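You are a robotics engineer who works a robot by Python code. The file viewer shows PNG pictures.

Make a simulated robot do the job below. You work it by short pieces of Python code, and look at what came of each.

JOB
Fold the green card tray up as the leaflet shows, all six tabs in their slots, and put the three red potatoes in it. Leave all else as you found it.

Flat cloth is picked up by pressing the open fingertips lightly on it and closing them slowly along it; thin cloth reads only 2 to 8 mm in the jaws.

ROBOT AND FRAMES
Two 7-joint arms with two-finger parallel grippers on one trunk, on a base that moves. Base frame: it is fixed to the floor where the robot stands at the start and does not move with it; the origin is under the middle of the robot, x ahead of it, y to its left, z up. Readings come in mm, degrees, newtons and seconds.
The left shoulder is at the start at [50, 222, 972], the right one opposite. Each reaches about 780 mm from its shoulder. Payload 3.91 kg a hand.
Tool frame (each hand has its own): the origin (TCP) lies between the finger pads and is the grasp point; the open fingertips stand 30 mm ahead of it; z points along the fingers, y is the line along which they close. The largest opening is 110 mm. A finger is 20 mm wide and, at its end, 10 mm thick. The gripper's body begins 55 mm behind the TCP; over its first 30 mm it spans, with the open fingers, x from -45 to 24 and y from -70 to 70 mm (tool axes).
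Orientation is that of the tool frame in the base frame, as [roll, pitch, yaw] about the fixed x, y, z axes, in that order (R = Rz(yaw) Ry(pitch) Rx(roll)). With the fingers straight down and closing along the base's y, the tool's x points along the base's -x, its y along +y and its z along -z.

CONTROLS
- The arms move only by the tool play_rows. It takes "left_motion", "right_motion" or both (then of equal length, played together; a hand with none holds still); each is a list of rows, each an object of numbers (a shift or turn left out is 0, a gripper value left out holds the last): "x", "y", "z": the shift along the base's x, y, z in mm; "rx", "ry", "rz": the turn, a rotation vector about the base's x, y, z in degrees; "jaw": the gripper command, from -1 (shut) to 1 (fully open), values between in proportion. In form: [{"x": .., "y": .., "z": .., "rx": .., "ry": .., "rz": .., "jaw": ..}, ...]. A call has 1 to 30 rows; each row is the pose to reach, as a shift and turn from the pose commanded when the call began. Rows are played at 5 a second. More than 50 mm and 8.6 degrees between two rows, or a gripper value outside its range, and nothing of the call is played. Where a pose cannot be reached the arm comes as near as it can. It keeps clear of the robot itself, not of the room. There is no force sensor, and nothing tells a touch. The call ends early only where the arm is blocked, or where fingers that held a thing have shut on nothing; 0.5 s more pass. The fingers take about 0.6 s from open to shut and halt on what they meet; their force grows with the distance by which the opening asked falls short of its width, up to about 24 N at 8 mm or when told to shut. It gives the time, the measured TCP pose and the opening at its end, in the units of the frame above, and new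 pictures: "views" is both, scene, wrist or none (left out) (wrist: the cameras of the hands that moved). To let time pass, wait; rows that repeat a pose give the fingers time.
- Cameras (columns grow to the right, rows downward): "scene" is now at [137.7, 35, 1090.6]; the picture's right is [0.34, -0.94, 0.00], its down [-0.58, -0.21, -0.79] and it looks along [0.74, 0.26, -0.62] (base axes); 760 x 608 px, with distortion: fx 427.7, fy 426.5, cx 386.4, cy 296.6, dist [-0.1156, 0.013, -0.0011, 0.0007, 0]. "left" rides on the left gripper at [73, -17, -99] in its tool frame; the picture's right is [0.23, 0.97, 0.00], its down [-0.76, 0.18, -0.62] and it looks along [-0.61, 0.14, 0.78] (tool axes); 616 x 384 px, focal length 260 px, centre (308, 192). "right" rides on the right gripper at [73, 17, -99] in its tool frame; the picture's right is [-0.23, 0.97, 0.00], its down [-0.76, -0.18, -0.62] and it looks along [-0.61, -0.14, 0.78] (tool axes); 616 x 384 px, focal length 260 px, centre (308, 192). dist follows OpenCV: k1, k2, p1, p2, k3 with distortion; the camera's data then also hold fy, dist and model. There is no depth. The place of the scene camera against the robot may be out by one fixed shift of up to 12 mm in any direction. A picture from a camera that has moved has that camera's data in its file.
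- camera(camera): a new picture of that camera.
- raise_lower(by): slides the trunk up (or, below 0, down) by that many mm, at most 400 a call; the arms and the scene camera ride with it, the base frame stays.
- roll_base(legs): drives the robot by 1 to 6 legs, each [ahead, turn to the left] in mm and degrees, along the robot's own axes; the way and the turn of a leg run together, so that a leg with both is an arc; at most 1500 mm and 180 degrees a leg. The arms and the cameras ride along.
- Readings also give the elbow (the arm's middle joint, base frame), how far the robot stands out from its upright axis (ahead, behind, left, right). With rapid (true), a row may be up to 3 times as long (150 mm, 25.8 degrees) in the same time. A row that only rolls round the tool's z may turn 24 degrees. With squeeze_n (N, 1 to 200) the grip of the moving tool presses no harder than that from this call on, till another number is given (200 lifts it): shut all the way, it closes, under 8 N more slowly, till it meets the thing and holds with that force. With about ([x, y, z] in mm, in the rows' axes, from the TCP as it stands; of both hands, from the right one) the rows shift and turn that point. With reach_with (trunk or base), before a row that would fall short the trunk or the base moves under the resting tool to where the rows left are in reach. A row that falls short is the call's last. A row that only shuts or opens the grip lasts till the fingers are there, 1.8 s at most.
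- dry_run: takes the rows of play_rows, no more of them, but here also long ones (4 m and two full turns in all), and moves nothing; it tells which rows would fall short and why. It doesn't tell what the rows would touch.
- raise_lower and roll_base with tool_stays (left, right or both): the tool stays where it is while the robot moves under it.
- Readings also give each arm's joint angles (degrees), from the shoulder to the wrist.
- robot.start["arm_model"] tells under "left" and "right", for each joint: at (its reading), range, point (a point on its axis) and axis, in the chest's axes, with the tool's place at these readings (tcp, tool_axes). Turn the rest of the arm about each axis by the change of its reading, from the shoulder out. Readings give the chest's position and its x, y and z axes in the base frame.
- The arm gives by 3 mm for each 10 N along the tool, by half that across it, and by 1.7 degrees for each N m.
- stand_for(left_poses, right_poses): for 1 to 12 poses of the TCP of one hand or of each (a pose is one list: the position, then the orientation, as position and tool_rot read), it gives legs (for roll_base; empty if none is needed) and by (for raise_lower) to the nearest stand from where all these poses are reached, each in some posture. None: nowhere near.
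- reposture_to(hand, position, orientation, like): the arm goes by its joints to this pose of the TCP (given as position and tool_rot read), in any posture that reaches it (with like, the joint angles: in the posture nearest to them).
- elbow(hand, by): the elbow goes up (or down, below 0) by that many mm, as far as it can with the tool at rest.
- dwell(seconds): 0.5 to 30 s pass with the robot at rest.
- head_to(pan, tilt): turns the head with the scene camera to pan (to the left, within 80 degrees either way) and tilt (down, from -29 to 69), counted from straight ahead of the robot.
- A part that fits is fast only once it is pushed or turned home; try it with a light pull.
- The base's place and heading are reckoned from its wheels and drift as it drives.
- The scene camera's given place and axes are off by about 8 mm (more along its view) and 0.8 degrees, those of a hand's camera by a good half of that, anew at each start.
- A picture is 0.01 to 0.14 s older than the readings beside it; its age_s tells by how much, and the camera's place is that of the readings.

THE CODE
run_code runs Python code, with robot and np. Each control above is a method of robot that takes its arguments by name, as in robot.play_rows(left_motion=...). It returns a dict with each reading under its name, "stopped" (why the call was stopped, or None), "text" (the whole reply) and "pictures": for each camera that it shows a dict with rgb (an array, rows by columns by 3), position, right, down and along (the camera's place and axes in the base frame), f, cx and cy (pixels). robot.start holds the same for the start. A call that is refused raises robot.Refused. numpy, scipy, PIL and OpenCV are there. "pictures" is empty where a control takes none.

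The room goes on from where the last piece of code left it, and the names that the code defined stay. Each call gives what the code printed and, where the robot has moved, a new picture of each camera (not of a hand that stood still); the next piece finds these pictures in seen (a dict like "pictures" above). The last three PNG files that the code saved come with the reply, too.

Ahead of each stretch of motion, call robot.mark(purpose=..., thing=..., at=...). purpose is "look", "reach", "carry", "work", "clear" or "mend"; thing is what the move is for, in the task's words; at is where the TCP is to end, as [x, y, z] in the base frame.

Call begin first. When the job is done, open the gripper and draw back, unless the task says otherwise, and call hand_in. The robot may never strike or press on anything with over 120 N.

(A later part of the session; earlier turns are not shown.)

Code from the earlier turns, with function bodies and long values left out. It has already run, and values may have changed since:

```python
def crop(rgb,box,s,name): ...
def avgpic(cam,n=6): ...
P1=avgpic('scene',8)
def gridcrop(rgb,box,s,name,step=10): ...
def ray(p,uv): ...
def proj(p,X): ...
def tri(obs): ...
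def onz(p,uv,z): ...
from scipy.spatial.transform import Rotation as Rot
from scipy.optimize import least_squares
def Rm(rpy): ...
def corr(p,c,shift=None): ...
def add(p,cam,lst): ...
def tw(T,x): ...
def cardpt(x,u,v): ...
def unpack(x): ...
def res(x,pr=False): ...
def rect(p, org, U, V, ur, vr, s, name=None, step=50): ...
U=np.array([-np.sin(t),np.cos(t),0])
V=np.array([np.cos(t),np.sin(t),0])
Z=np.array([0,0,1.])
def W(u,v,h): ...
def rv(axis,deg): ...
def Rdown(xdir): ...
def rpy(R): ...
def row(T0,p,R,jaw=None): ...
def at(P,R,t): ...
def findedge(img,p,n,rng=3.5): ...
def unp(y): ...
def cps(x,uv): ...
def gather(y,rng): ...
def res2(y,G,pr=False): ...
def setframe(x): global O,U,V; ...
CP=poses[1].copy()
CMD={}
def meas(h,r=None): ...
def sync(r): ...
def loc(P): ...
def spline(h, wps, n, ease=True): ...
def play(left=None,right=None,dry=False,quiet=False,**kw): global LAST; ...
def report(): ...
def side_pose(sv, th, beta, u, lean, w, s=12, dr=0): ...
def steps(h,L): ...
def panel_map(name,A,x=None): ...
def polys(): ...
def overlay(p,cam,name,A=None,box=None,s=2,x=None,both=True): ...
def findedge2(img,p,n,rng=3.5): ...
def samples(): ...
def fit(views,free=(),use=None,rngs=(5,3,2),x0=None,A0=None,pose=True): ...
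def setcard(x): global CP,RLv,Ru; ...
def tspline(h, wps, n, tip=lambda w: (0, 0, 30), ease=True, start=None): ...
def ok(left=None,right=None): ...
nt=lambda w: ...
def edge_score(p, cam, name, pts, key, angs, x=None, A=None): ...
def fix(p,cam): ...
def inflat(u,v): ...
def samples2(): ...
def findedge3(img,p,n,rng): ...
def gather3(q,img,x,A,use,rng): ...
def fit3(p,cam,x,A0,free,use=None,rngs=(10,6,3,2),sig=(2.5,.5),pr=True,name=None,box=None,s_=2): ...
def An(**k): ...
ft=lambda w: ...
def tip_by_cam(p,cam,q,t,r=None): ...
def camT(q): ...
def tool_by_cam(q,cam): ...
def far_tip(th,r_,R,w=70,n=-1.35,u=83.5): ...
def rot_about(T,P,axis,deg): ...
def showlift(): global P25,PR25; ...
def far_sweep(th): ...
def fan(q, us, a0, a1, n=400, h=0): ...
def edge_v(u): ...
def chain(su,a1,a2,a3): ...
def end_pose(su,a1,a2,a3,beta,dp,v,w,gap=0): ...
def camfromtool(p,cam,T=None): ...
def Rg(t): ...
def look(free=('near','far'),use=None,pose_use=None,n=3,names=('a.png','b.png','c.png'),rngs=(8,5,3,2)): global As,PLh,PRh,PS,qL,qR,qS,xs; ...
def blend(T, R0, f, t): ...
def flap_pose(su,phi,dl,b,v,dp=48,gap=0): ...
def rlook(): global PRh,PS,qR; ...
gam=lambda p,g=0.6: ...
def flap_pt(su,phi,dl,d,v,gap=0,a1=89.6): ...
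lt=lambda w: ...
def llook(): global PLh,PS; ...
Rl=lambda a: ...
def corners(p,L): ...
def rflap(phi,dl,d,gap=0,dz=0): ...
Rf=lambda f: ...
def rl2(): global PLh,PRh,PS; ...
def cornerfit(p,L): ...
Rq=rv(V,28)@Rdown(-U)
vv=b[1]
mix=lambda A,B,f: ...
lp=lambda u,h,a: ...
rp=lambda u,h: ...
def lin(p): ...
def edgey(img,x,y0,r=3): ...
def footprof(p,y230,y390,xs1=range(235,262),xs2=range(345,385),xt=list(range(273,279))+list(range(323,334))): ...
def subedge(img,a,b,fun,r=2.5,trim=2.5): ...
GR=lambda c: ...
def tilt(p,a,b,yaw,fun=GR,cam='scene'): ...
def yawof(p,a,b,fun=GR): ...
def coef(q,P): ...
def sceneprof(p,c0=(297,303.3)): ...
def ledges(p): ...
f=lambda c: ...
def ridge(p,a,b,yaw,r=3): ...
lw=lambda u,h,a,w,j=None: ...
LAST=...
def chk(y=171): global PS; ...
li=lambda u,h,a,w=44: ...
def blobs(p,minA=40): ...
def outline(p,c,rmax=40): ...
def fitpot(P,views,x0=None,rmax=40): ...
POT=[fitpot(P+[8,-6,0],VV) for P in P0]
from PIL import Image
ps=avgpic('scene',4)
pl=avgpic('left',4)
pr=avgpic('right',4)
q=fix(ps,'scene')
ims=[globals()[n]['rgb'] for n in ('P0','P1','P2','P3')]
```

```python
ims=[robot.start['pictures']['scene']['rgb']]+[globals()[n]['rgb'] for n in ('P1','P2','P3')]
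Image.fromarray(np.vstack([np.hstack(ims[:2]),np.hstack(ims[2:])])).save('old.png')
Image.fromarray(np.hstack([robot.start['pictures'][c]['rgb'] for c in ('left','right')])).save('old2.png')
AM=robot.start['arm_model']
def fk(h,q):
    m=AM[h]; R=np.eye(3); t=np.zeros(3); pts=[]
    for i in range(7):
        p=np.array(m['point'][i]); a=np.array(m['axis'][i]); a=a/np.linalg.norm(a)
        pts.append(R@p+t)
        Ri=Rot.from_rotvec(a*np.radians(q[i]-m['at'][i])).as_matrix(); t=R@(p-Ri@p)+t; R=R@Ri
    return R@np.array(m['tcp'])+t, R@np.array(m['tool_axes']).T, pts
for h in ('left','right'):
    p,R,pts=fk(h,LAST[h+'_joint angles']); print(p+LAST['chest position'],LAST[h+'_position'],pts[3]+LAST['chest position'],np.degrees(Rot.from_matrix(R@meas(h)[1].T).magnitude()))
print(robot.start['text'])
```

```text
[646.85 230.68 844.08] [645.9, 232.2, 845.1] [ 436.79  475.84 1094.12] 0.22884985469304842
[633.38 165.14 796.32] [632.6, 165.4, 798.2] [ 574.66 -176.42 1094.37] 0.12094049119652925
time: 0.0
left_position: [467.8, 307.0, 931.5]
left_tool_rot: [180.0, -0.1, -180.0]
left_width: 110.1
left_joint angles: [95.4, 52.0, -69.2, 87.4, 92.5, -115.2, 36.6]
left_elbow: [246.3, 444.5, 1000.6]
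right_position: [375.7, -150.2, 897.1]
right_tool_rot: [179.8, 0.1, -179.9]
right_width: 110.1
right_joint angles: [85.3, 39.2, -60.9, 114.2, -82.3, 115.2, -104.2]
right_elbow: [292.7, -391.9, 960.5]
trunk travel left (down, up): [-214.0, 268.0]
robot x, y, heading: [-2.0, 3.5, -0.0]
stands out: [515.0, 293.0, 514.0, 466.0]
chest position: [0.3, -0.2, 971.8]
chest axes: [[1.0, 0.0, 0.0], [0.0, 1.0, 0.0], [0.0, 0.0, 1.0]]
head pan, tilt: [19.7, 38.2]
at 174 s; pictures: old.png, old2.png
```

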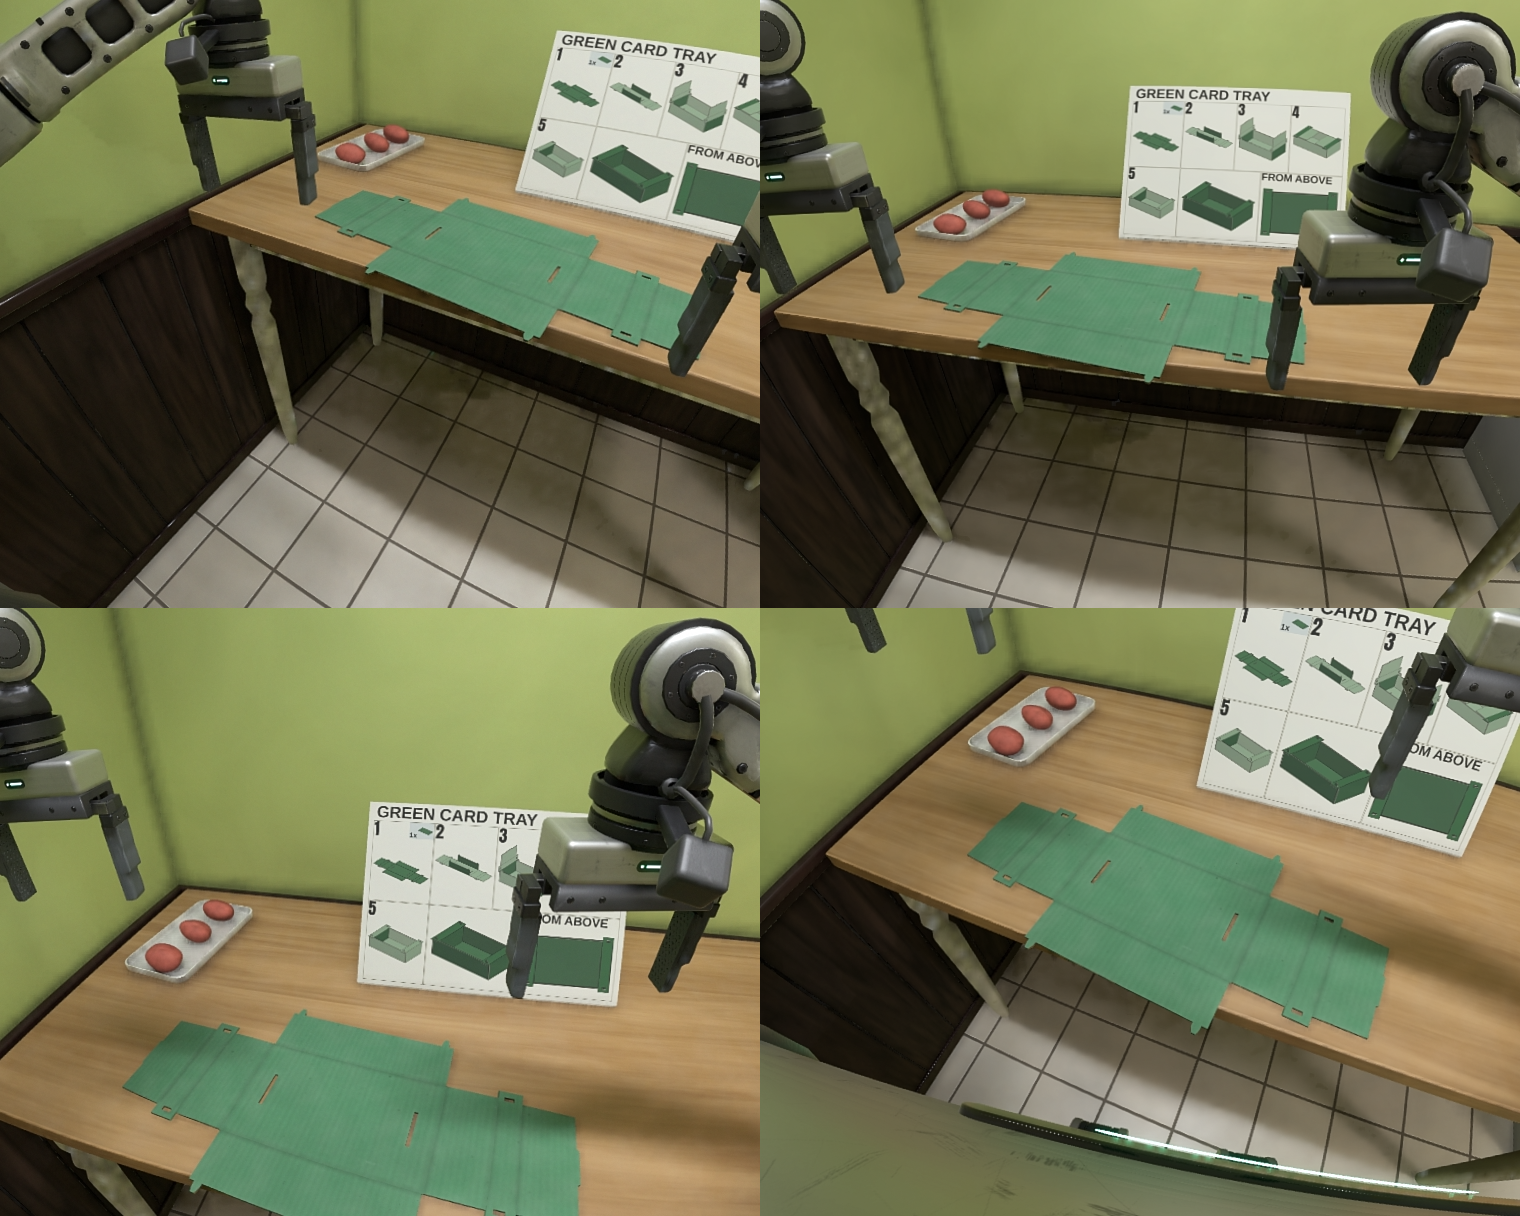

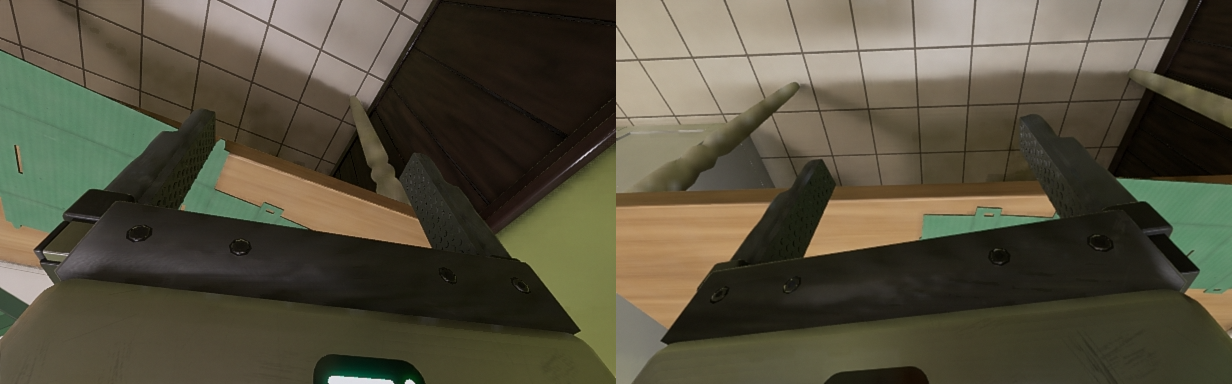

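```python
q=fix(robot.start['pictures']['right'],'right')
for uv in [(179,86),(111,128),(155,185),(0,118)]: print(uv,onz(q,uv,0).round(0))
q=fix(P1,'scene'); print([onz(q,uv,0).round(0) for uv in [(703,448),(758,535),(630,458)]])
LO=np.array(AM['left']['range'])[:,0]; HI=np.array(AM['left']['range'])[:,1]
def ik(h,P,R,stand,q0):
    Rb=rv(Z,stand[2]); Pc=Rb.T@(P-np.array([stand[0],stand[1],stand[3]])); Rc_=Rb.T@R
    lo,hi=np.array(AM[h]['range']).T
    def rs(q):
        p,Rr,pts=fk(h,q); return np.r_[p-Pc,Rot.from_matrix(Rr@Rc_.T).as_rotvec()*200,(q-q0)*0.004,np.clip(np.abs(q-(lo+hi)/2)-(hi-lo)/2+12,0,None)*0.05]
    s=least_squares(rs,np.clip(q0,lo+.1,hi-.1),bounds=(lo,hi)); pts=fk(h,s.x)[2]
    wd=lambda p:Rb@p+np.array([stand[0],stand[1],stand[3]])
    return s.x,np.linalg.norm(s.fun[:6]),wd(pts[3]),wd(pts[5])
def Rpot(yaw,lean):
    d=np.array([np.cos(np.radians(yaw)),np.sin(np.radians(yaw)),0]); R=Rdown(-d)  # camera on the near side
    return rv(np.cross(Z,d),-lean)@R
print(Rpot(55,20)[:,2])
q0=np.array(LAST['left_joint angles'])
for stand in [(350,50,-35,1050),(350,50,-40,1080),(340,-20,-45,1050),(350,100,-35,1080),(335,-30,-50,1060)]:
    print(stand)
    for x,lean in zip(POT,(10,15,22)):
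        R=Rpot(x[6],lean); qq,e,el,wr=ik('left',np.array(x[:3])-R[:,2]*21,R,stand,q0); print('  pick',qq.round(0),round(e,1),el.round(0),wr.round(0))
    for yaw,lean,z in ((-10,0,800),(35,0,800),(80,0,800),(35,0,890),(35,10,890)):
        R=Rpot(yaw,lean); qq,e,el,wr=ik('left',np.array([667,85,z]),R,stand,q0); print('  put',yaw,lean,qq.round(0),round(e,1),el.round(0),wr.round(0))
```

```text
(179, 86) [ 482. -660.    0.]
(111, 128) [  570. -1018.    -0.]
(155, 185) [  871. -1012.     0.]
(0, 118) [  435. -1421.     0.]
[array([  958., -1025.,     0.]), array([  645., -1010.,     0.]), array([ 941., -754.,    0.])]
[ 0.2   0.28 -0.94]
(350, 50, -35, 1050)
  pick [ 80. 101. -94.  89.  82. -74.  76.] 0.0 [ 656.  468. 1056.] [922. 380. 988.]
  pick [ 86.  85. -99.  71.  79. -75.  79.] 0.0 [ 726.  417. 1044.] [997. 336. 985.]
  pick [  90.   65. -110.   45.   82.  -71.   80.] 0.0 [ 786.  336. 1042.] [1063.  291.  978.]
  put -10 0 [ 116.   57. -136.  144.   82.  -65.  108.] 14.7 [ 790.  309. 1112.] [682.  73. 987.]
  put 35 0 [ 116.   57. -136.  144.   82.  -65.  153.] 14.7 [ 790.  309. 1112.] [682.  73. 987.]
  put 80 0 [  11.   49.  -22.  144.   62. -115.  172.] 24.4 [690. 353. 857.] [693.  91. 979.]
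  put 35 0 [ 142.   57. -137.  144.  109.  -71.  142.] 19.6 [ 755.  332. 1178.] [ 688.   68. 1082.]
  put 35 10 [ 144.   42. -138.  144.  109.  -68.  150.] 24.6 [ 748.  274. 1227.] [ 663.   41. 1079.]
(350, 50, -40, 1080)
  pick [ 75. 107. -98.  89.  85. -65.  76.] 0.0 [ 665.  454. 1096.] [922. 380. 988.]
  pick [  80.   91. -100.   72.   81.  -68.   80.] 0.0 [ 732.  408. 1074.] [997. 336. 985.]
  pick [  84.   73. -108.   48.   82.  -67.   81.] 0.0 [ 791.  334. 1063.] [1063.  291.  978.]
  put -10 0 [ 106.   65. -136.  144.   72.  -67.  109.] 20.0 [ 805.  303. 1105.] [688.  69. 983.]
  put 35 0 [ 106.   65. -136.  144.   72.  -67.  154.] 19.9 [ 805.  303. 1105.] [688.  69. 983.]
  put 80 0 [  -1.   48.  -17.  144.   54. -115.  172.] 20.9 [681. 344. 875.] [691.  76. 980.]
  put 35 0 [ 134.   65. -138.  144.  102.  -74.  144.] 35.2 [ 785.  319. 1166.] [ 706.   56. 1078.]
  put 35 10 [ 136.   48. -141.  144.  102.  -71.  155.] 40.3 [ 788.  249. 1220.] [ 677.   25. 1075.]
(340, -20, -45, 1050)
  pick [ 70. 116. -96.  77.  96. -63.  58.] 0.0 [ 651.  373. 1087.] [922. 380. 988.]
  pick [ 76. 101. -95.  61.  88. -67.  63.] 0.0 [ 717.  336. 1057.] [997. 336. 985.]
  pick [  84.   82. -105.   37.   86.  -66.   65.] 0.0 [ 782.  264. 1038.] [1063.  291.  977.]
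  put -10 0 [-28. 147. -29. 144. 115. -12.  60.] 52.5 [ 745.  130. 1257.] [736.  76. 974.]
  put 35 0 [-28. 147. -29. 144. 115. -12. 105.] 52.5 [ 745.  130. 1257.] [736.  76. 974.]
  put 80 0 [-28. 147. -29. 144. 115. -12. 150.] 52.5 [ 745.  130. 1257.] [736.  76. 974.]
  put 35 0 [ 15. 140. -32. 144. 129. -55.  95.] 59.3 [ 645.  272. 1267.] [ 747.   75. 1083.]
  put 35 10 [  5. 141. -19. 144. 124. -57. 109.] 75.3 [ 667.  237. 1279.] [ 738.   36. 1085.]
(350, 100, -35, 1080)
  pick [ 80.  96. -98.  93.  80. -70.  86.] 0.0 [ 679.  505. 1080.] [922. 380. 988.]
  pick [  85.   79. -102.   73.   79.  -72.   88.] 0.0 [ 744.  448. 1069.] [997. 336. 985.]
  pick [  87.   60. -111.   45.   83.  -69.   87.] 0.0 [ 796.  361. 1063.] [1063.  291.  978.]
  put -10 0 [  77.   54. -100.  139.   69.  -82.  112.] 0.0 [ 801.  337. 1035.] [667.  85. 990.]
  put 35 0 [ 73.  55. -96. 139.  69. -85. 156.] 0.0 [ 799.  340. 1024.] [667.  85. 990.]
  put 80 0 [  13.   39.  -32.  140.   48. -115.  172.] 19.8 [680. 361. 854.] [676. 102. 981.]
  put 35 0 [ 99.  55. -99. 143.  92. -85. 157.] 0.0 [ 803.  338. 1106.] [ 667.   85. 1080.]
  put 35 10 [  84.   47.  -85.  143.   86. -103.  165.] 0.0 [ 813.  297. 1061.] [ 640.   66. 1077.]
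(335, -30, -50, 1060)
  pick [  68.  120. -102.   72.  103.  -58.   51.] 0.0 [ 662.  342. 1106.] [922. 380. 988.]
  pick [  72.  105. -100.   57.   96.  -62.   58.] 0.0 [ 725.  306. 1075.] [997. 336. 985.]
  pick [  77.   86. -106.   31.   95.  -62.   60.] 0.0 [ 788.  235. 1046.] [1063.  291.  977.]
  put -10 0 [-28. 144. -45. 144. 141.  -3.  24.] 53.4 [ 758.  100. 1259.] [737.  91. 971.]
  put 35 0 [-28. 144. -45. 144. 141.  -3.  69.] 53.4 [ 758.  100. 1259.] [737.  91. 971.]
  put 80 0 [-28. 144. -45. 144. 142.  -3. 113.] 53.4 [ 759.  100. 1259.] [737.  91. 971.]
  put 35 0 [ 25. 144. -53. 144. 128. -53.  84.] 64.3 [ 626.  262. 1275.] [ 755.   92. 1080.]
  put 35 10 [ 14. 146. -42. 144. 125. -50.  94.] 83.7 [ 647.  221. 1296.] [ 755.   58. 1083.]
at 174 s; pictures: none, as the robot has not moved
```

```python
cands=[]
for nm,p in list(globals().items()):
    if isinstance(p,dict) and 'rgb' in p and 'along' in p and p['rgb'].shape[1]==616:
        best=[]
        for P in ([340,0,760],[340,0,600],[340,0,450]):
            d=np.array(P)-np.array(p['position']); z=d@np.array(p['along'])
            if z>0:
                x=p['f']*(d@np.array(p['right']))/z+308; y=p['f']*(d@np.array(p['down']))/z+192
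                if -30<x<646 and -30<y<300: best.append((P[2],round(x),round(y)))
        if best: cands.append(nm); print(nm,np.round(p['position']),best)
if cands:
    ims=[gam(globals()[n]) for n in cands[:4]]
    while len(ims)<4: ims.append(ims[0]*0)
    Image.fromarray(np.vstack([np.hstack(ims[:2]),np.hstack(ims[2:])])).save('old.png')
```

```text
PR [ 303. -133.  996.] [(760, 497, -4), (600, 421, -9), (450, 390, -10)]
PL4 [565. 278. 863.] [(600, 99, 209), (450, 114, 137)]
PL5 [678. 245. 927.] [(760, 53, 227), (600, 120, 145), (450, 159, 99)]
PL8 [538. 285. 877.] [(600, 31, 242), (450, 15, 160)]
PL9 [665. 248. 924.] [(760, 55, 236), (600, 119, 150), (450, 156, 102)]
PL10 [626. 262. 914.] [(760, 91, 251), (600, 145, 162), (450, 176, 111)]
PL11 [582. 276. 894.] [(600, 109, 189), (450, 126, 125)]
PL12 [701. 239. 908.] [(760, 31, 239), (600, 106, 152), (450, 149, 104)]
PL13 [650. 257. 924.] [(760, 92, 240), (600, 148, 158), (450, 181, 110)]
PL14 [630. 263. 913.] [(760, 105, 250), (600, 158, 164), (450, 189, 115)]
PL15 [714. 235. 893.] [(760, 15, 254), (600, 96, 162), (450, 141, 111)]
PL16 [715. 234. 884.] [(760, 8, 260), (600, 92, 165), (450, 138, 113)]
PL17 [716. 234. 884.] [(760, 8, 260), (600, 92, 165), (450, 139, 113)]
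PL18 [648. 256. 925.] [(760, 95, 239), (600, 150, 157), (450, 182, 110)]
PL19 [805. 192. 892.] [(600, 28, 189), (450, 97, 143)]
q19 [802. 190. 896.] [(600, 30, 188), (450, 97, 142)]
pp [ 303. -133.  996.] [(760, 497, -4), (600, 421, -9), (450, 390, -10)]
PL20 [793. 195. 907.] [(600, 52, 182), (450, 114, 139)]
q20 [789. 195. 911.] [(600, 55, 181), (450, 116, 139)]
PL21 [771.  93. 892.] [(600, -4, 121), (450, 84, 87)]
q21 [769.  93. 895.] [(600, 0, 119), (450, 86, 85)]
PL22 [771.  95. 903.] [(600, 7, 118), (450, 90, 86)]
PL23 [764.  96. 945.] [(760, 7, 145), (600, 119, 105), (450, 178, 85)]
PL28 [661. 154. 889.] [(600, 72, 162), (450, 132, 116)]
PL29 [661. 154. 889.] [(600, 72, 162), (450, 132, 116)]
PL31 [607. 273. 869.] [(760, 70, 247), (600, 134, 146), (450, 170, 89)]
PL32 [563. 268. 920.] [(760, 114, 219), (600, 167, 134), (450, 197, 86)]
at 174 s; pictures: old.png
```

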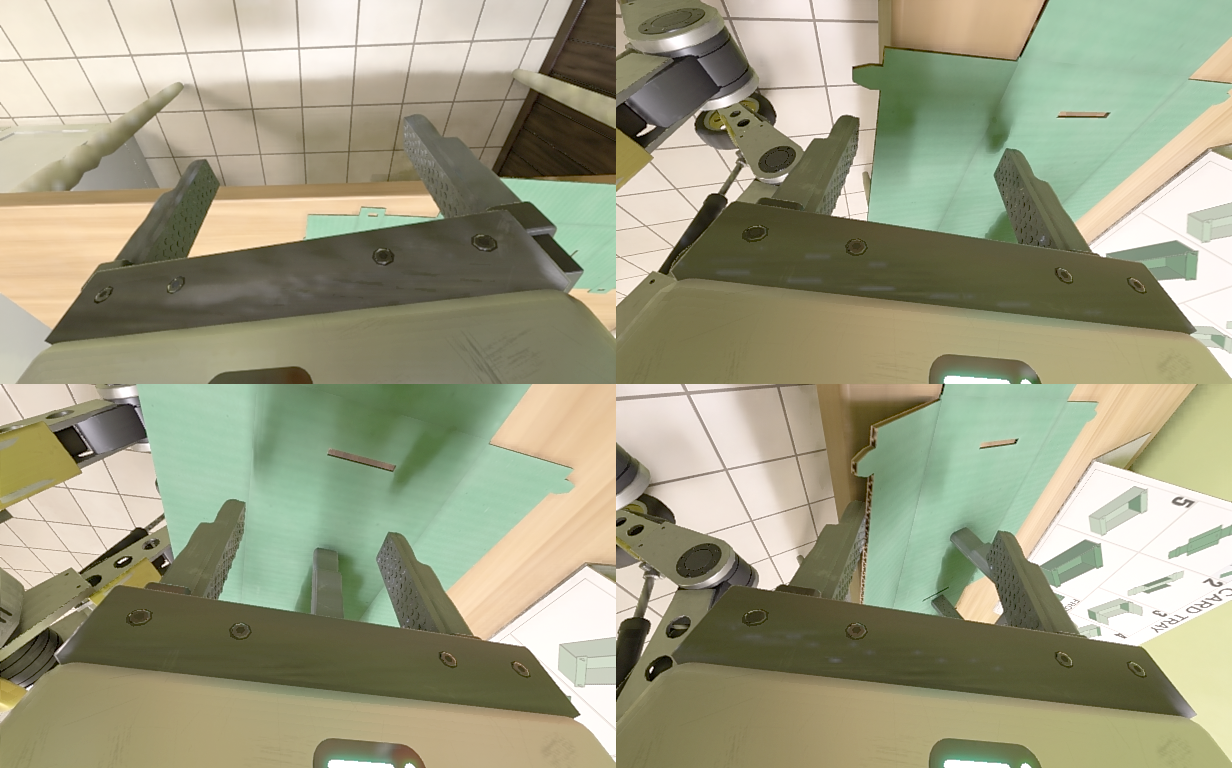

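```python
ims=[]
for n in ('PL5','PL32','PL31','PL20'):
    gridcrop(gam(globals()[n]),(0,0,250,330),3,'tmp.bmp',step=20); ims.append(np.array(Image.open('tmp.bmp')))
Image.fromarray(np.hstack(ims[:2])).save('a.png'); Image.fromarray(np.hstack(ims[2:])).save('b.png')
```

```text
at 174 s; pictures: a.png, b.png
```

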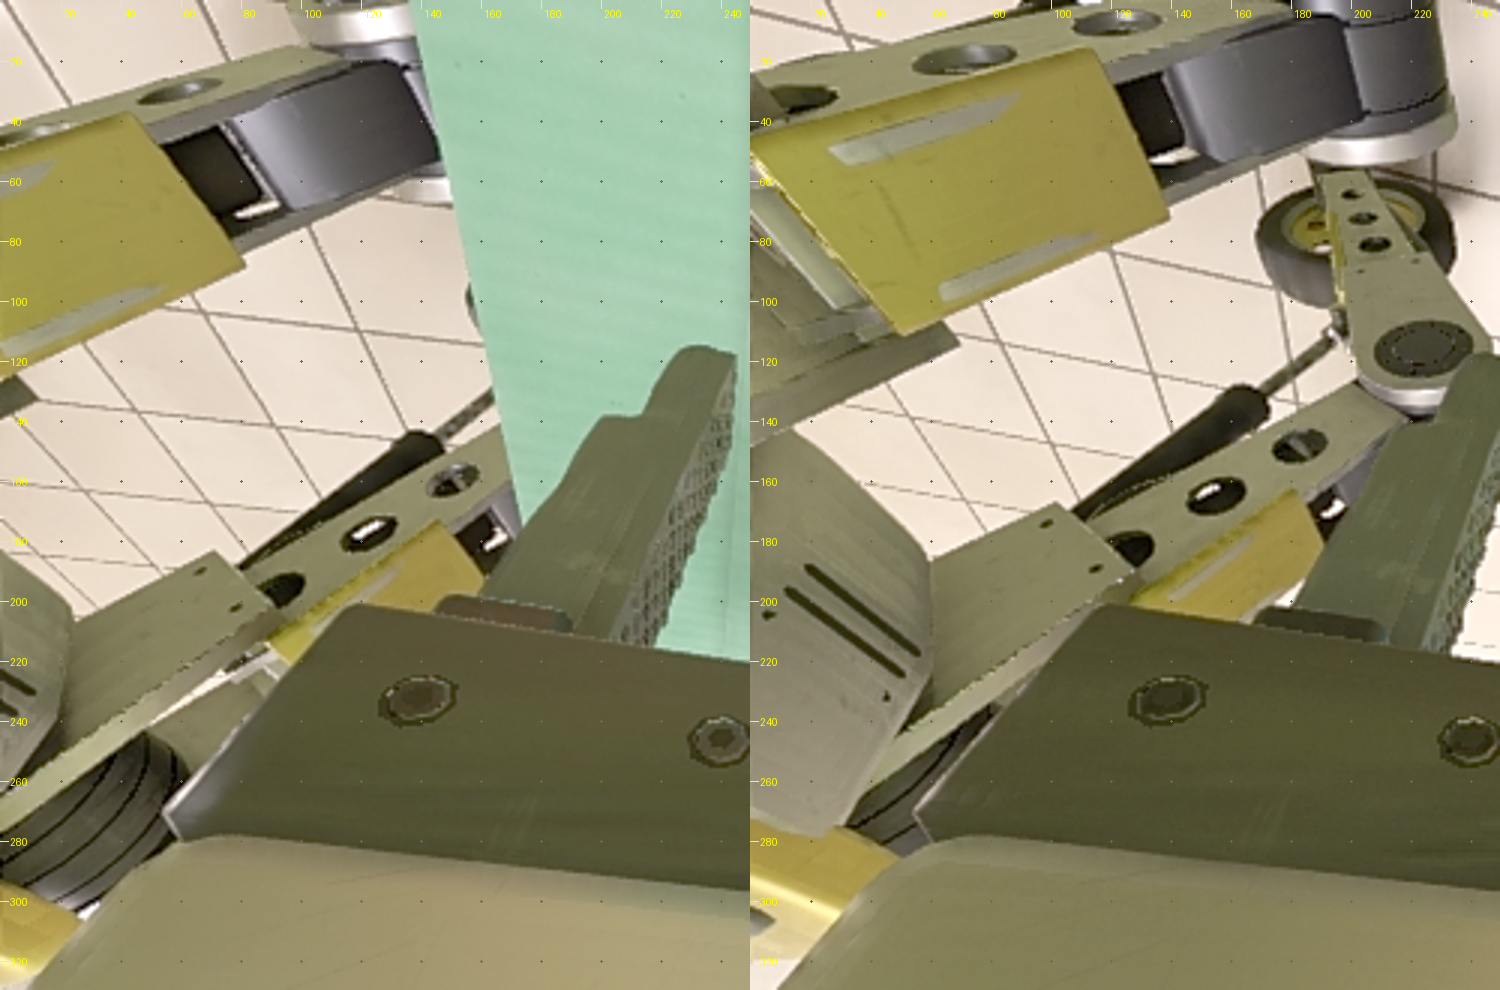

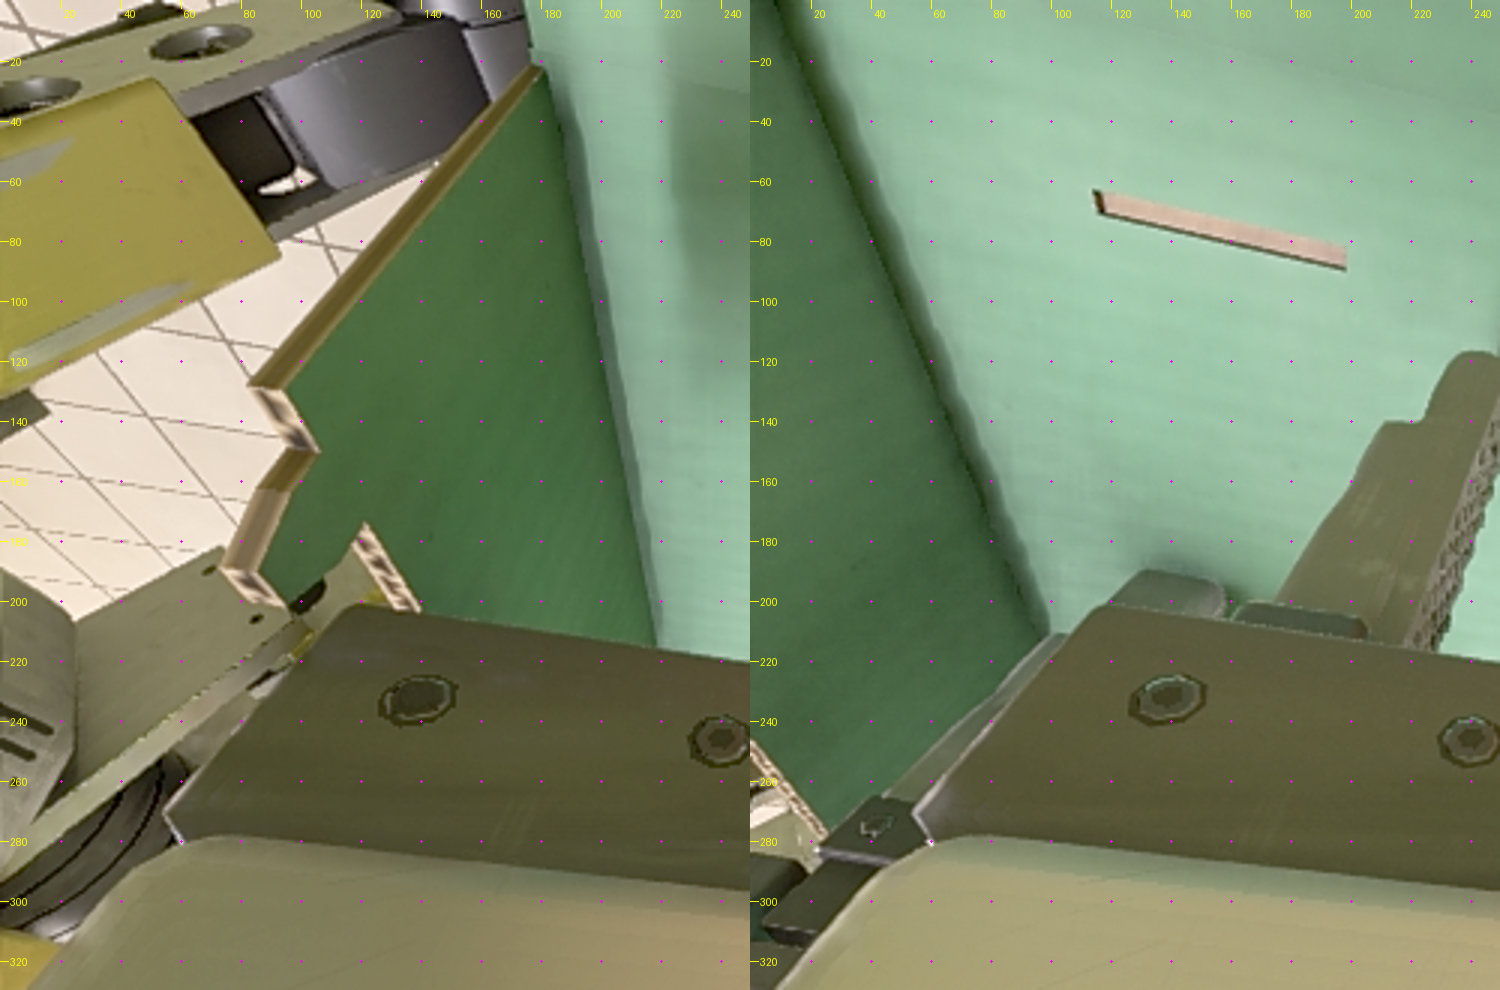

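```python
A_,B_,C_=[fix(globals()[n],'left') for n in ('PL5','PL32','PL31')]
def tr3(L):
    A=np.zeros((3,3)); b=np.zeros(3)
    for q,uv in L:
        o,d=ray(q,uv); M=np.eye(3)-np.outer(d,d); A+=M; b+=M@o
    return np.linalg.solve(A,b)
for nm,a,b,c in [('plate low outer',(43,37),(113,15),(51,25.5)),('plate low inner',(81.5,88),(139.5,71.5),(93,85)),('hip plate L',(12.5,132),(69.5,113.5),(16,136.5)),('hip plate R',(71,183),(102,167),(73,181.5)),('vent',(11,230),(55.5,217),(16.5,243))]:
    print(nm,(tr3([(A_,a),(B_,b),(C_,c)])-[231,0,0]).round(0))
def ony(q,uv,y): o,d=ray(q,uv); return o+d*(y-o[1])/d[1]
for nm,uv,y in [('plate top inner',(51,111),160),('plate top outer',(-5,43),240),('knee front',(232,30),160),('knee front R',(246,125),-140),('chest',(58,205),0),('chest2',(35,265),0),('band',(48,284),0)]: print(nm,(ony(B_,uv,y)-[231,0,0]).round(0))
```

```text
plate low outer [ 99. 155. 590.]
plate low inner [101.  91. 593.]
hip plate L [ 48.  76. 671.]
hip plate R [-16. -61. 627.]
vent [ 15. -24. 751.]
plate top inner [161. 160. 783.]
plate top outer [267. 240. 872.]
knee front [243. 160. 627.]
knee front R [ 167. -140.  382.]
chest [ 32.   0. 749.]
chest2 [ 58.   0. 824.]
band [ 83.   0. 842.]
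at 174 s; pictures: none, as the robot has not moved
```

```python
L=[li(87,63.5,26),li(87,71,26)]
Rrest=Rpot(25,0); Prest=np.array([580,340,945.])
L+=tspline('left',[(1/7,W(90,vv,88),Rl(24),44),(3/7,W(125,-25,122),mix(Rl(26),Rrest,0.37),50),(1,Prest+Rrest[:,2]*30+Rrest@np.array([0,-35,0]),Rrest,70)],8,tip=nt,start=L[-1],ease=False)
print(steps('left',L)); print([loc(tw(x,nt(x[2]))).round(0).tolist() for x in L]); print([loc(tw(x,ft(x[2]))).round(0).tolist() for x in L])
if steps('left',L)[1]<8.6 and ok(left=L):
    robot.mark(purpose='clear',thing='green card tray',at=L[-1][0].round().tolist())
    r=play(left=L)
    ps=avgpic('scene',6); ledges(ps); crop(ps['rgb'],(220,180,520,420),5,'s.png')
```

```text
(np.float64(29.75519894693885), np.float64(8.152398901392445))
[[87.0, -2.0, 64.0], [87.0, -2.0, 71.0], [89.0, -2.0, 86.0], [100.0, -8.0, 102.0], [118.0, -20.0, 117.0], [133.0, -30.0, 127.0], [147.0, -40.0, 136.0], [161.0, -49.0, 144.0], [174.0, -58.0, 149.0], [186.0, -66.0, 152.0]]
[[127.0, -2.0, 44.0], [127.0, -2.0, 52.0], [130.0, -2.0, 68.0], [142.0, -10.0, 85.0], [163.0, -29.0, 102.0], [181.0, -45.0, 114.0], [198.0, -60.0, 126.0], [214.0, -76.0, 136.0], [229.0, -91.0, 145.0], [243.0, -107.0, 152.0]]
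left tcp(u,v,h) [214.4  -86.48 181.37] err [-0.14  0.33 -0.5 ] rot [-0.  -0.   0.1] w 69.6 q [99.7, 80.4, -98.0, 121.5, 92.2, -90.5, 66.1] elb [350.5, 511.9, 1132.4]
right tcp(u,v,h) [52.85 -3.07 35.07] err [-0.23 -0.8   0.27] rot [ 0.   -0.1  -0.14] w 0.0 q [86.6, -5.3, -117.0, 79.5, -93.4, 35.4, -170.6] elb [573.4, -174.3, 1097.5]
t 176.9 chest [231.1, 0.5, 1120.4]
yaw -10.44 Lfar (np.float64(-1.98), np.float64(0.25)) Lnear (np.float64(0.24), np.float64(0.1)) Rfar (np.float64(3.6), np.float64(0.3)) Rnear (np.float64(1.9), np.float64(0.12))
at 177 s; pictures: scene, left, s.png
```

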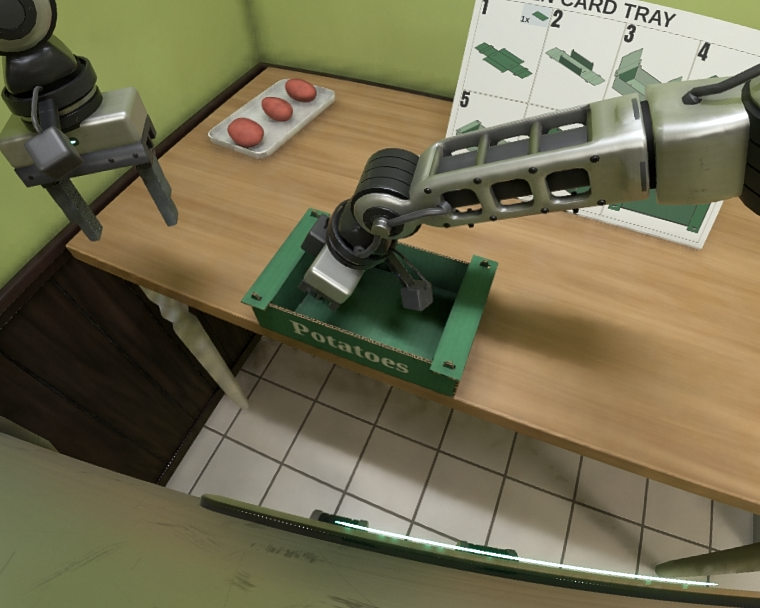

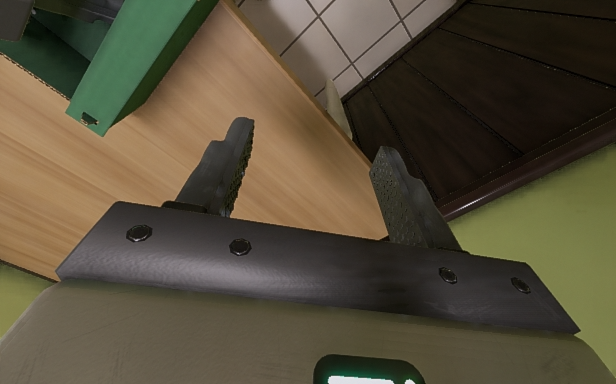

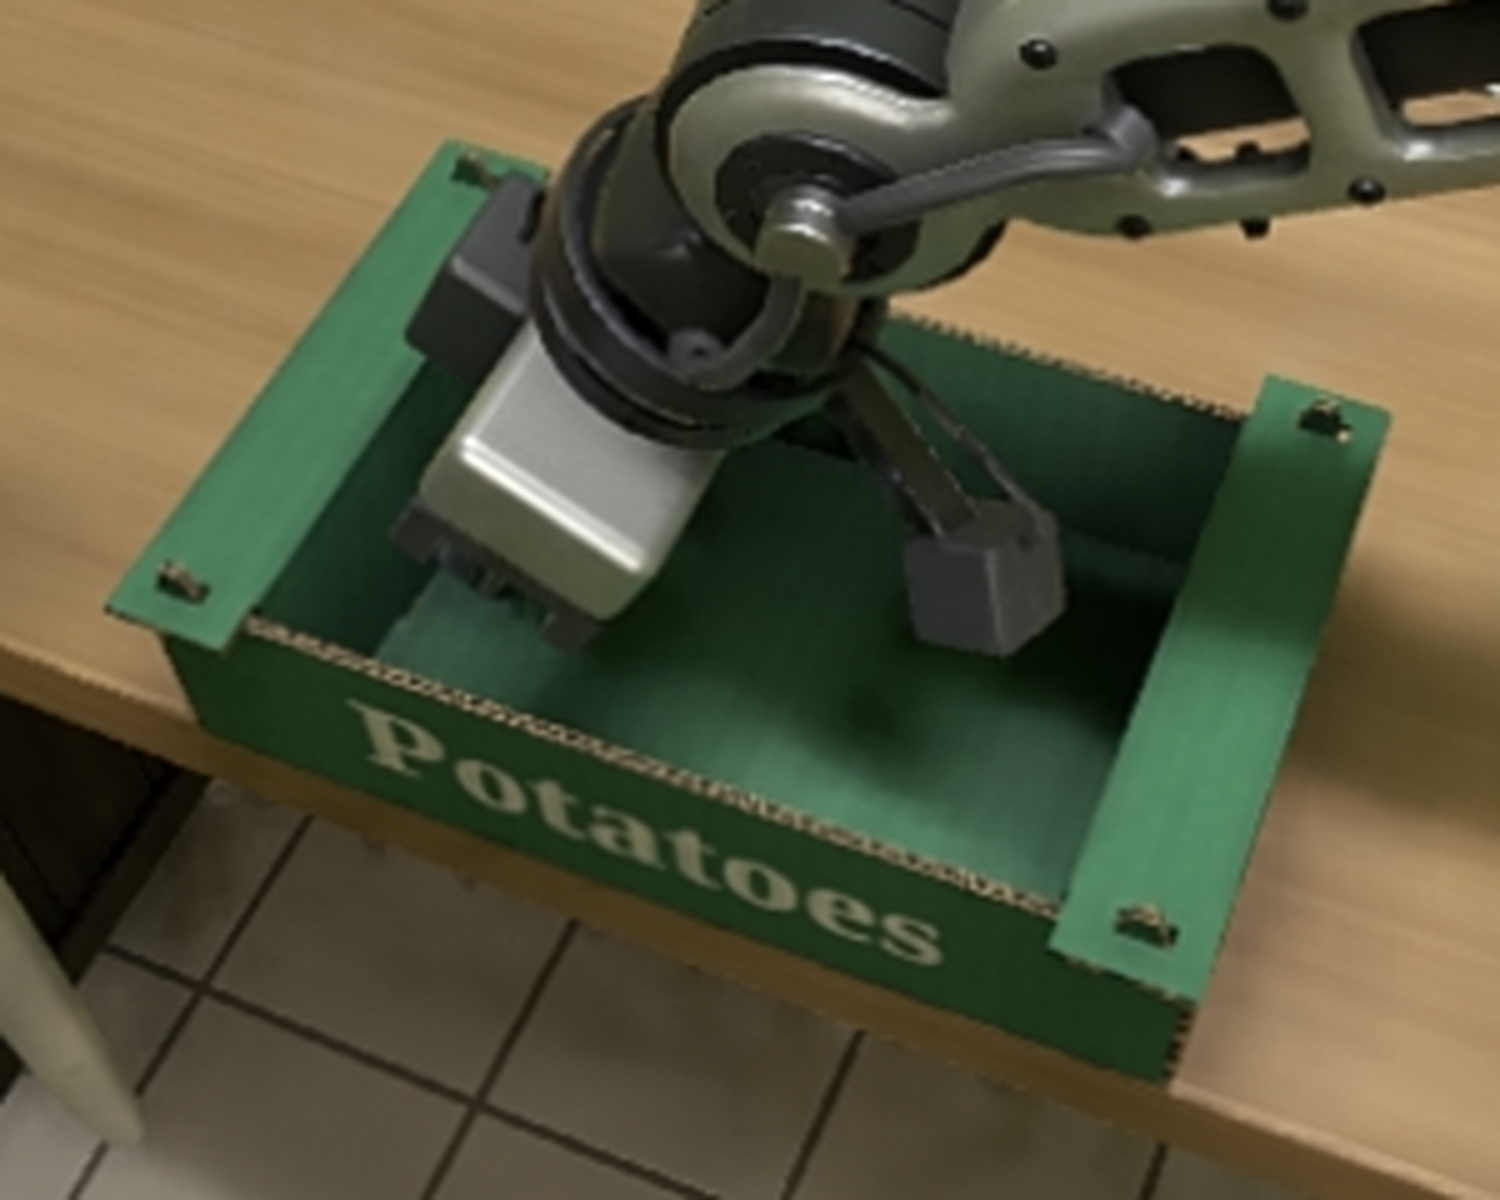

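```python
px=lambda X,Y:(220+X/5-0.4,180+Y/5-0.4)
xT=cornerfit(ps,[('Lno',px(104,606),66),('Lfo',px(447,140),66),('Lni',px(222,643),66),('Rno',px(1209,990),66),('Rfo',px(1393,412),66),('Rni',px(1051,944),66),('Rfi',px(1268,376),66)])
setcard(xT); print(CP,edge_v(-120),edge_v(120))
print(Rq[:,0]@U, Rq[:,1]@V)
Rpush=rv(U,-18)@Rdown(-U); print(Rpush[:,2]@V,Rpush[:,1]@V)
tp=(0,10*np.sign(Rpush[:,1]@V),30)
print('now',loc(tw(CMD['right'],tp)))
L1=tspline('right',[(0.5,W(28,24,17),mix(Rq,Rpush,0.6),0),(1,W(-23,61,16),Rpush,0)],6,tip=lambda w:tp)
L2=tspline('right',[(1,W(-26-30,68.6+80,16),Rpush,0)],8,tip=lambda w:tp,start=L1[-1])
print(steps('right',L1+L2),ok(right=L1+L2))
for x in L1: print([loc(tw(x,c)).round(0).tolist() for c in [(24,70,-55),(24,-70,-55),(-45,-70,-55),(90,17,-85),(10,-10,30)]])
```

```text
pose [624.81 100.71 -10.29] d [-12.48   1.09] 0.26752054860470054 {'Lno': [-0.6, -0.6], 'Lfo': [-1.1, -0.5], 'Lni': [0.9, 0.8], 'Rno': [-0.0, 1.7], 'Rfo': [0.7, -0.5], 'Rni': [0.4, -0.2], 'Rfi': [-0.3, -0.8]}
[624.81 100.71 -10.29 763.13] -71.20009284615355 -69.16112237393311
-0.8829379684698805 -0.9999890997052099
0.30901699437494734 -0.9510565162951534
now [79.62  7.02  8.31]
right hand would fall short: row 12, 13, 14 (row 12: joint 7 at its end (1 is at the shoulder); short by 8.0 mm and 1.0 degrees; another posture of the arm reaches the last pose; with reach_with the robot looks for a place from which the rows are in reach)
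(np.float64(23.771720664284537), np.float64(8.399182712023668)) False
[[14.0, -73.0, 75.0], [12.0, 66.0, 80.0], [75.0, 66.0, 109.0], [-59.0, -21.0, 76.0], [61.0, 10.0, 6.0]]
[[2.0, -73.0, 79.0], [-1.0, 66.0, 95.0], [65.0, 65.0, 116.0], [-71.0, -23.0, 93.0], [39.0, 16.0, 12.0]]
[[-10.0, -70.0, 79.0], [-13.0, 67.0, 105.0], [54.0, 66.0, 119.0], [-82.0, -23.0, 105.0], [18.0, 24.0, 15.0]]
[[-25.0, -61.0, 77.0], [-27.0, 75.0, 111.0], [42.0, 74.0, 118.0], [-94.0, -16.0, 111.0], [-3.0, 37.0, 16.0]]
[[-40.0, -48.0, 74.0], [-41.0, 86.0, 114.0], [28.0, 86.0, 116.0], [-107.0, -6.0, 116.0], [-24.0, 53.0, 16.0]]
[[-47.0, -41.0, 72.0], [-47.0, 92.0, 115.0], [22.0, 92.0, 115.0], [-113.0, -0.0, 117.0], [-33.0, 61.0, 16.0]]
at 177 s; pictures: scene
```

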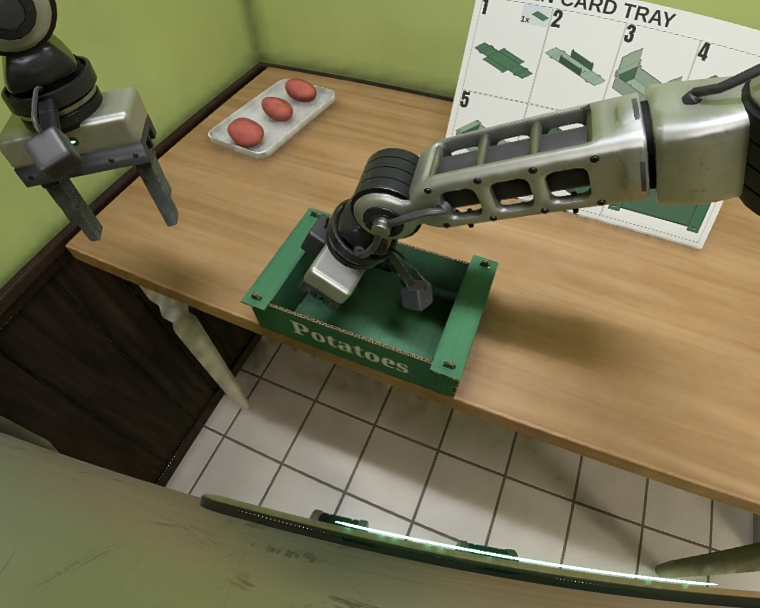

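```python
Rpush=rv(U,-16)@rv(Z,-15)@Rdown(-U)
tp=(-10,-10,30); print([ (Rpush@np.array(c))@V for c in [(-10,-10,30),(10,-10,30),(-10,-20,-20)]])
L1=tspline('right',[(0.5,W(36,24,19),mix(Rq,Rpush,0.5),0),(1,W(-22,60,16),Rpush,0)],7,tip=lambda w:tp)
L2=tspline('right',[(1,W(-25-30,68.6+80,16),Rpush,0)],8,tip=lambda w:tp,start=L1[-1])
L=L1+L2; print(steps('right',L))
for x in L1: print([loc(tw(x,c)).round(0).tolist() for c in [(24,70,-55),(24,-70,-55),(-45,70,-55),(90,17,-85),(10,10,30)]])
if steps('right',L)[1]<8.6 and ok(right=L):
    robot.mark(purpose='work',thing='green card tray',at=L[-1][0].round().tolist())
    r=play(right=L)
    ps=avgpic('scene',6); pr=avgpic('right',6); Image.fromarray(gam(pr)).resize((1232,768),Image.LANCZOS).save('r.png')
```

```text
[np.float64(20.042123996166346), np.float64(15.06626731143864), np.float64(15.545331184608905)]
(np.float64(21.5863665740677), np.float64(6.263766780532552))
[[15.0, -74.0, 74.0], [12.0, 66.0, 76.0], [77.0, -72.0, 105.0], [-58.0, -23.0, 73.0], [64.0, -11.0, 5.0]]
[[7.0, -74.0, 78.0], [-3.0, 66.0, 86.0], [71.0, -70.0, 104.0], [-69.0, -27.0, 84.0], [47.0, -7.0, 8.0]]
[[-2.0, -73.0, 81.0], [-20.0, 65.0, 95.0], [64.0, -66.0, 102.0], [-80.0, -31.0, 95.0], [28.0, -1.0, 11.0]]
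[[-10.0, -69.0, 81.0], [-34.0, 67.0, 101.0], [56.0, -60.0, 97.0], [-89.0, -32.0, 102.0], [11.0, 6.0, 11.0]]
[[-21.0, -60.0, 79.0], [-50.0, 74.0, 106.0], [46.0, -48.0, 90.0], [-99.0, -29.0, 108.0], [-10.0, 19.0, 11.0]]
[[-30.0, -51.0, 76.0], [-64.0, 80.0, 110.0], [37.0, -35.0, 82.0], [-108.0, -24.0, 111.0], [-28.0, 31.0, 10.0]]
[[-34.0, -46.0, 74.0], [-70.0, 84.0, 111.0], [33.0, -29.0, 79.0], [-112.0, -22.0, 112.0], [-36.0, 36.0, 9.0]]
left tcp(u,v,h) [227.39 -86.53 181.37] err [-0.04  0.31 -0.5 ] rot [-0. -0. -0.] w 69.6 q [99.7, 80.3, -98.0, 121.4, 92.3, -90.5, 65.9] elb [350.5, 511.9, 1132.4]
right tcp(u,v,h) [-63.7  128.94  39.97] err [-1.63  0.39 -1.5 ] rot [-0.07 -0.21  0.03] w 0.0 q [94.8, -1.6, -125.7, 72.9, -91.8, 56.2, -166.4] elb [579.8, -195.2, 1137.6]
t 180.3 chest [231.0, 0.5, 1120.4]
at 180 s; pictures: scene, right, r.png
```

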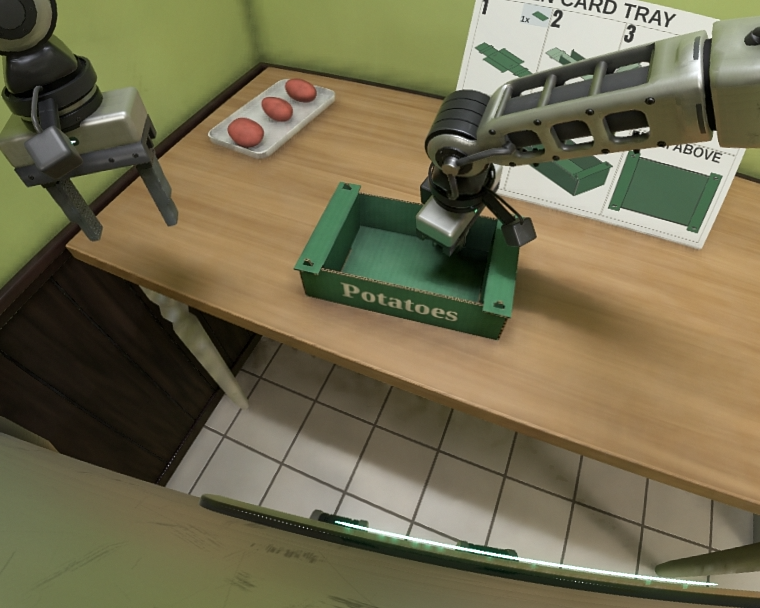

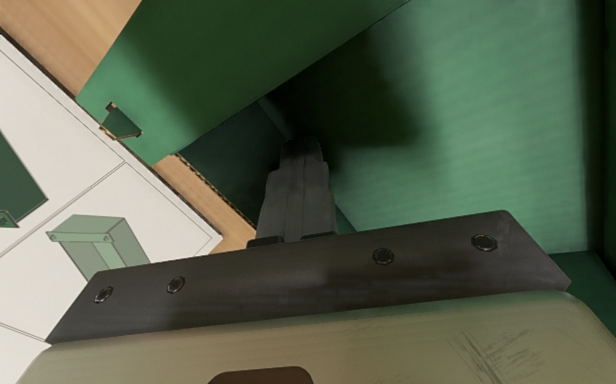

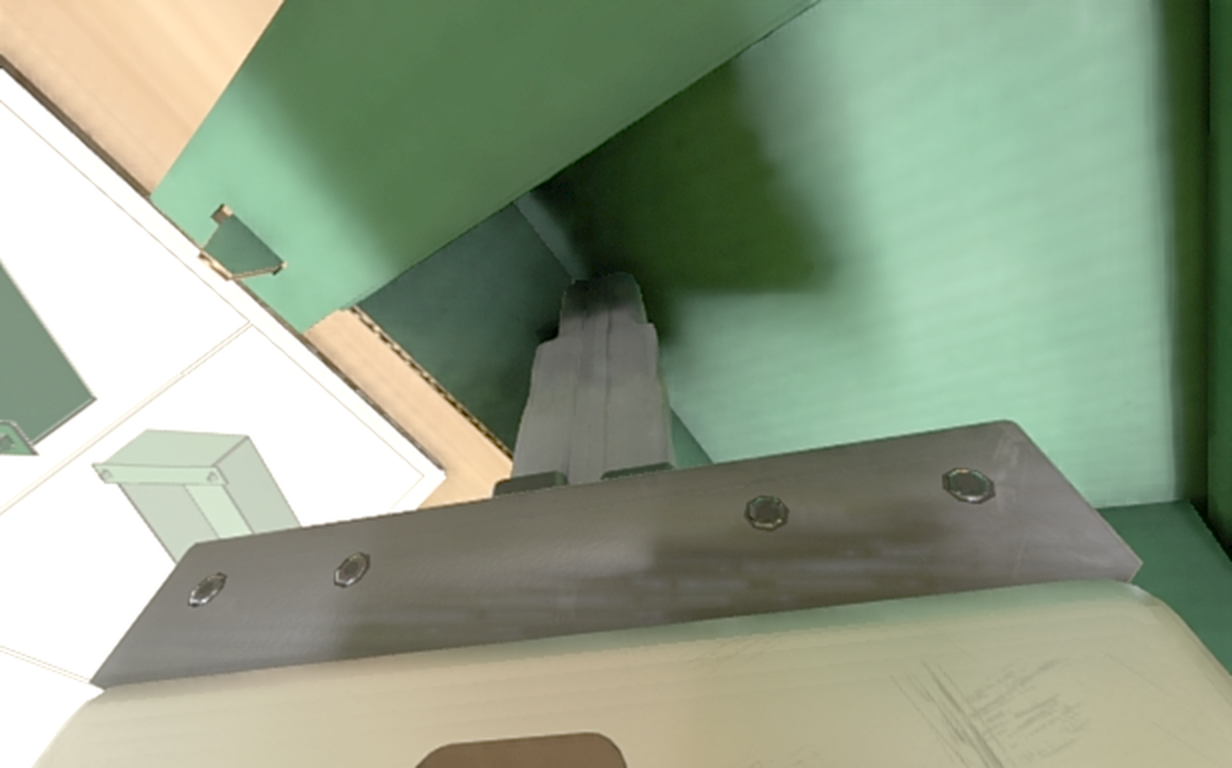

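```python
Rrr=rv(Z,-50)@Rdown(-U); Prr=np.array([545,-245,950.])
L=tspline('right',[(1/11,W(-55,142,26),Rpush,0),(3/11,W(-60,122,92),mix(Rpush,Rrr,0.12),0),(5/11,W(-112,92,132),mix(Rpush,Rrr,0.35),25),(1,Prr+Rrr@np.array(tp),Rrr,110)],12,tip=lambda w:tp)
print(steps('right',L)); print([loc(tw(x,(10,10+x[2]/2,30))).round(0).tolist() for x in L])
if steps('right',L)[0]<50 and ok(right=L):
    robot.mark(purpose='clear',thing='green card tray',at=L[-1][0].round().tolist())
    r=play(right=L,squeeze_n=200)
    ps=avgpic('scene',8); crop(gam(ps,0.7),(280,165,540,350),6,'s.png'); crop(ps['rgb'],(195,65,345,170),9,'d.png')
```

```text
(np.float64(51.73812777929692), np.float64(5.0610260616655784))
[[-69.0, 119.0, 18.0], [-70.0, 111.0, 43.0], [-72.0, 100.0, 79.0], [-81.0, 86.0, 102.0], [-104.0, 64.0, 120.0], [-129.0, 43.0, 129.0], [-164.0, 19.0, 136.0], [-204.0, -6.0, 142.0], [-243.0, -30.0, 148.0], [-278.0, -49.0, 152.0], [-302.0, -62.0, 156.0], [-311.0, -66.0, 157.0]]
at 180 s; pictures: none, as the robot has not moved
```

```python
L=tspline('right',[(1/12,W(-55,142,26),Rpush,0),(3.2/12,W(-58,122,94),mix(Rpush,Rrr,0.12),0),(5/12,W(-100,98,132),mix(Rpush,Rrr,0.33),22),(1,Prr+Rrr@np.array(tp),Rrr,110)],13,tip=lambda w:tp)
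print(steps('right',L)); print([loc(tw(x,(10,10+x[2]/2,30))).round(0).tolist() for x in L])
if steps('right',L)[0]<50 and ok(right=L):
    robot.mark(purpose='clear',thing='green card tray',at=L[-1][0].round().tolist())
    r=play(right=L,squeeze_n=200)
    ps=avgpic('scene',8); crop(gam(ps,0.7),(280,165,540,350),6,'s.png'); crop(ps['rgb'],(195,65,345,170),9,'d.png')
```

```text
(np.float64(47.684511841383305), np.float64(4.525344505273474))
[[-69.0, 119.0, 18.0], [-69.0, 111.0, 41.0], [-70.0, 102.0, 75.0], [-75.0, 90.0, 101.0], [-95.0, 70.0, 121.0], [-118.0, 51.0, 129.0], [-148.0, 29.0, 135.0], [-184.0, 6.0, 140.0], [-220.0, -17.0, 145.0], [-255.0, -37.0, 150.0], [-284.0, -52.0, 154.0], [-304.0, -62.0, 156.0], [-311.0, -66.0, 157.0]]
left tcp(u,v,h) [227.37 -86.63 181.27] err [-0.06  0.21 -0.6 ] rot [-0.06 -0.08 -0.  ] w 69.6 q [99.7, 80.3, -98.0, 121.4, 92.3, -90.5, 65.9] elb [350.5, 511.9, 1132.4]
right tcp(u,v,h) [-355.97  -16.38  186.67] err [-1.56  0.38 -0.2 ] rot [ 0.05  0.22 -0.01] w 109.9 q [123.4, 67.7, -122.6, 134.1, -82.1, 80.7, -147.3] elb [396.0, -487.3, 1182.4]
t 183.4 chest [231.0, 0.6, 1120.5]
at 183 s; pictures: scene, right, s.png, d.png
```

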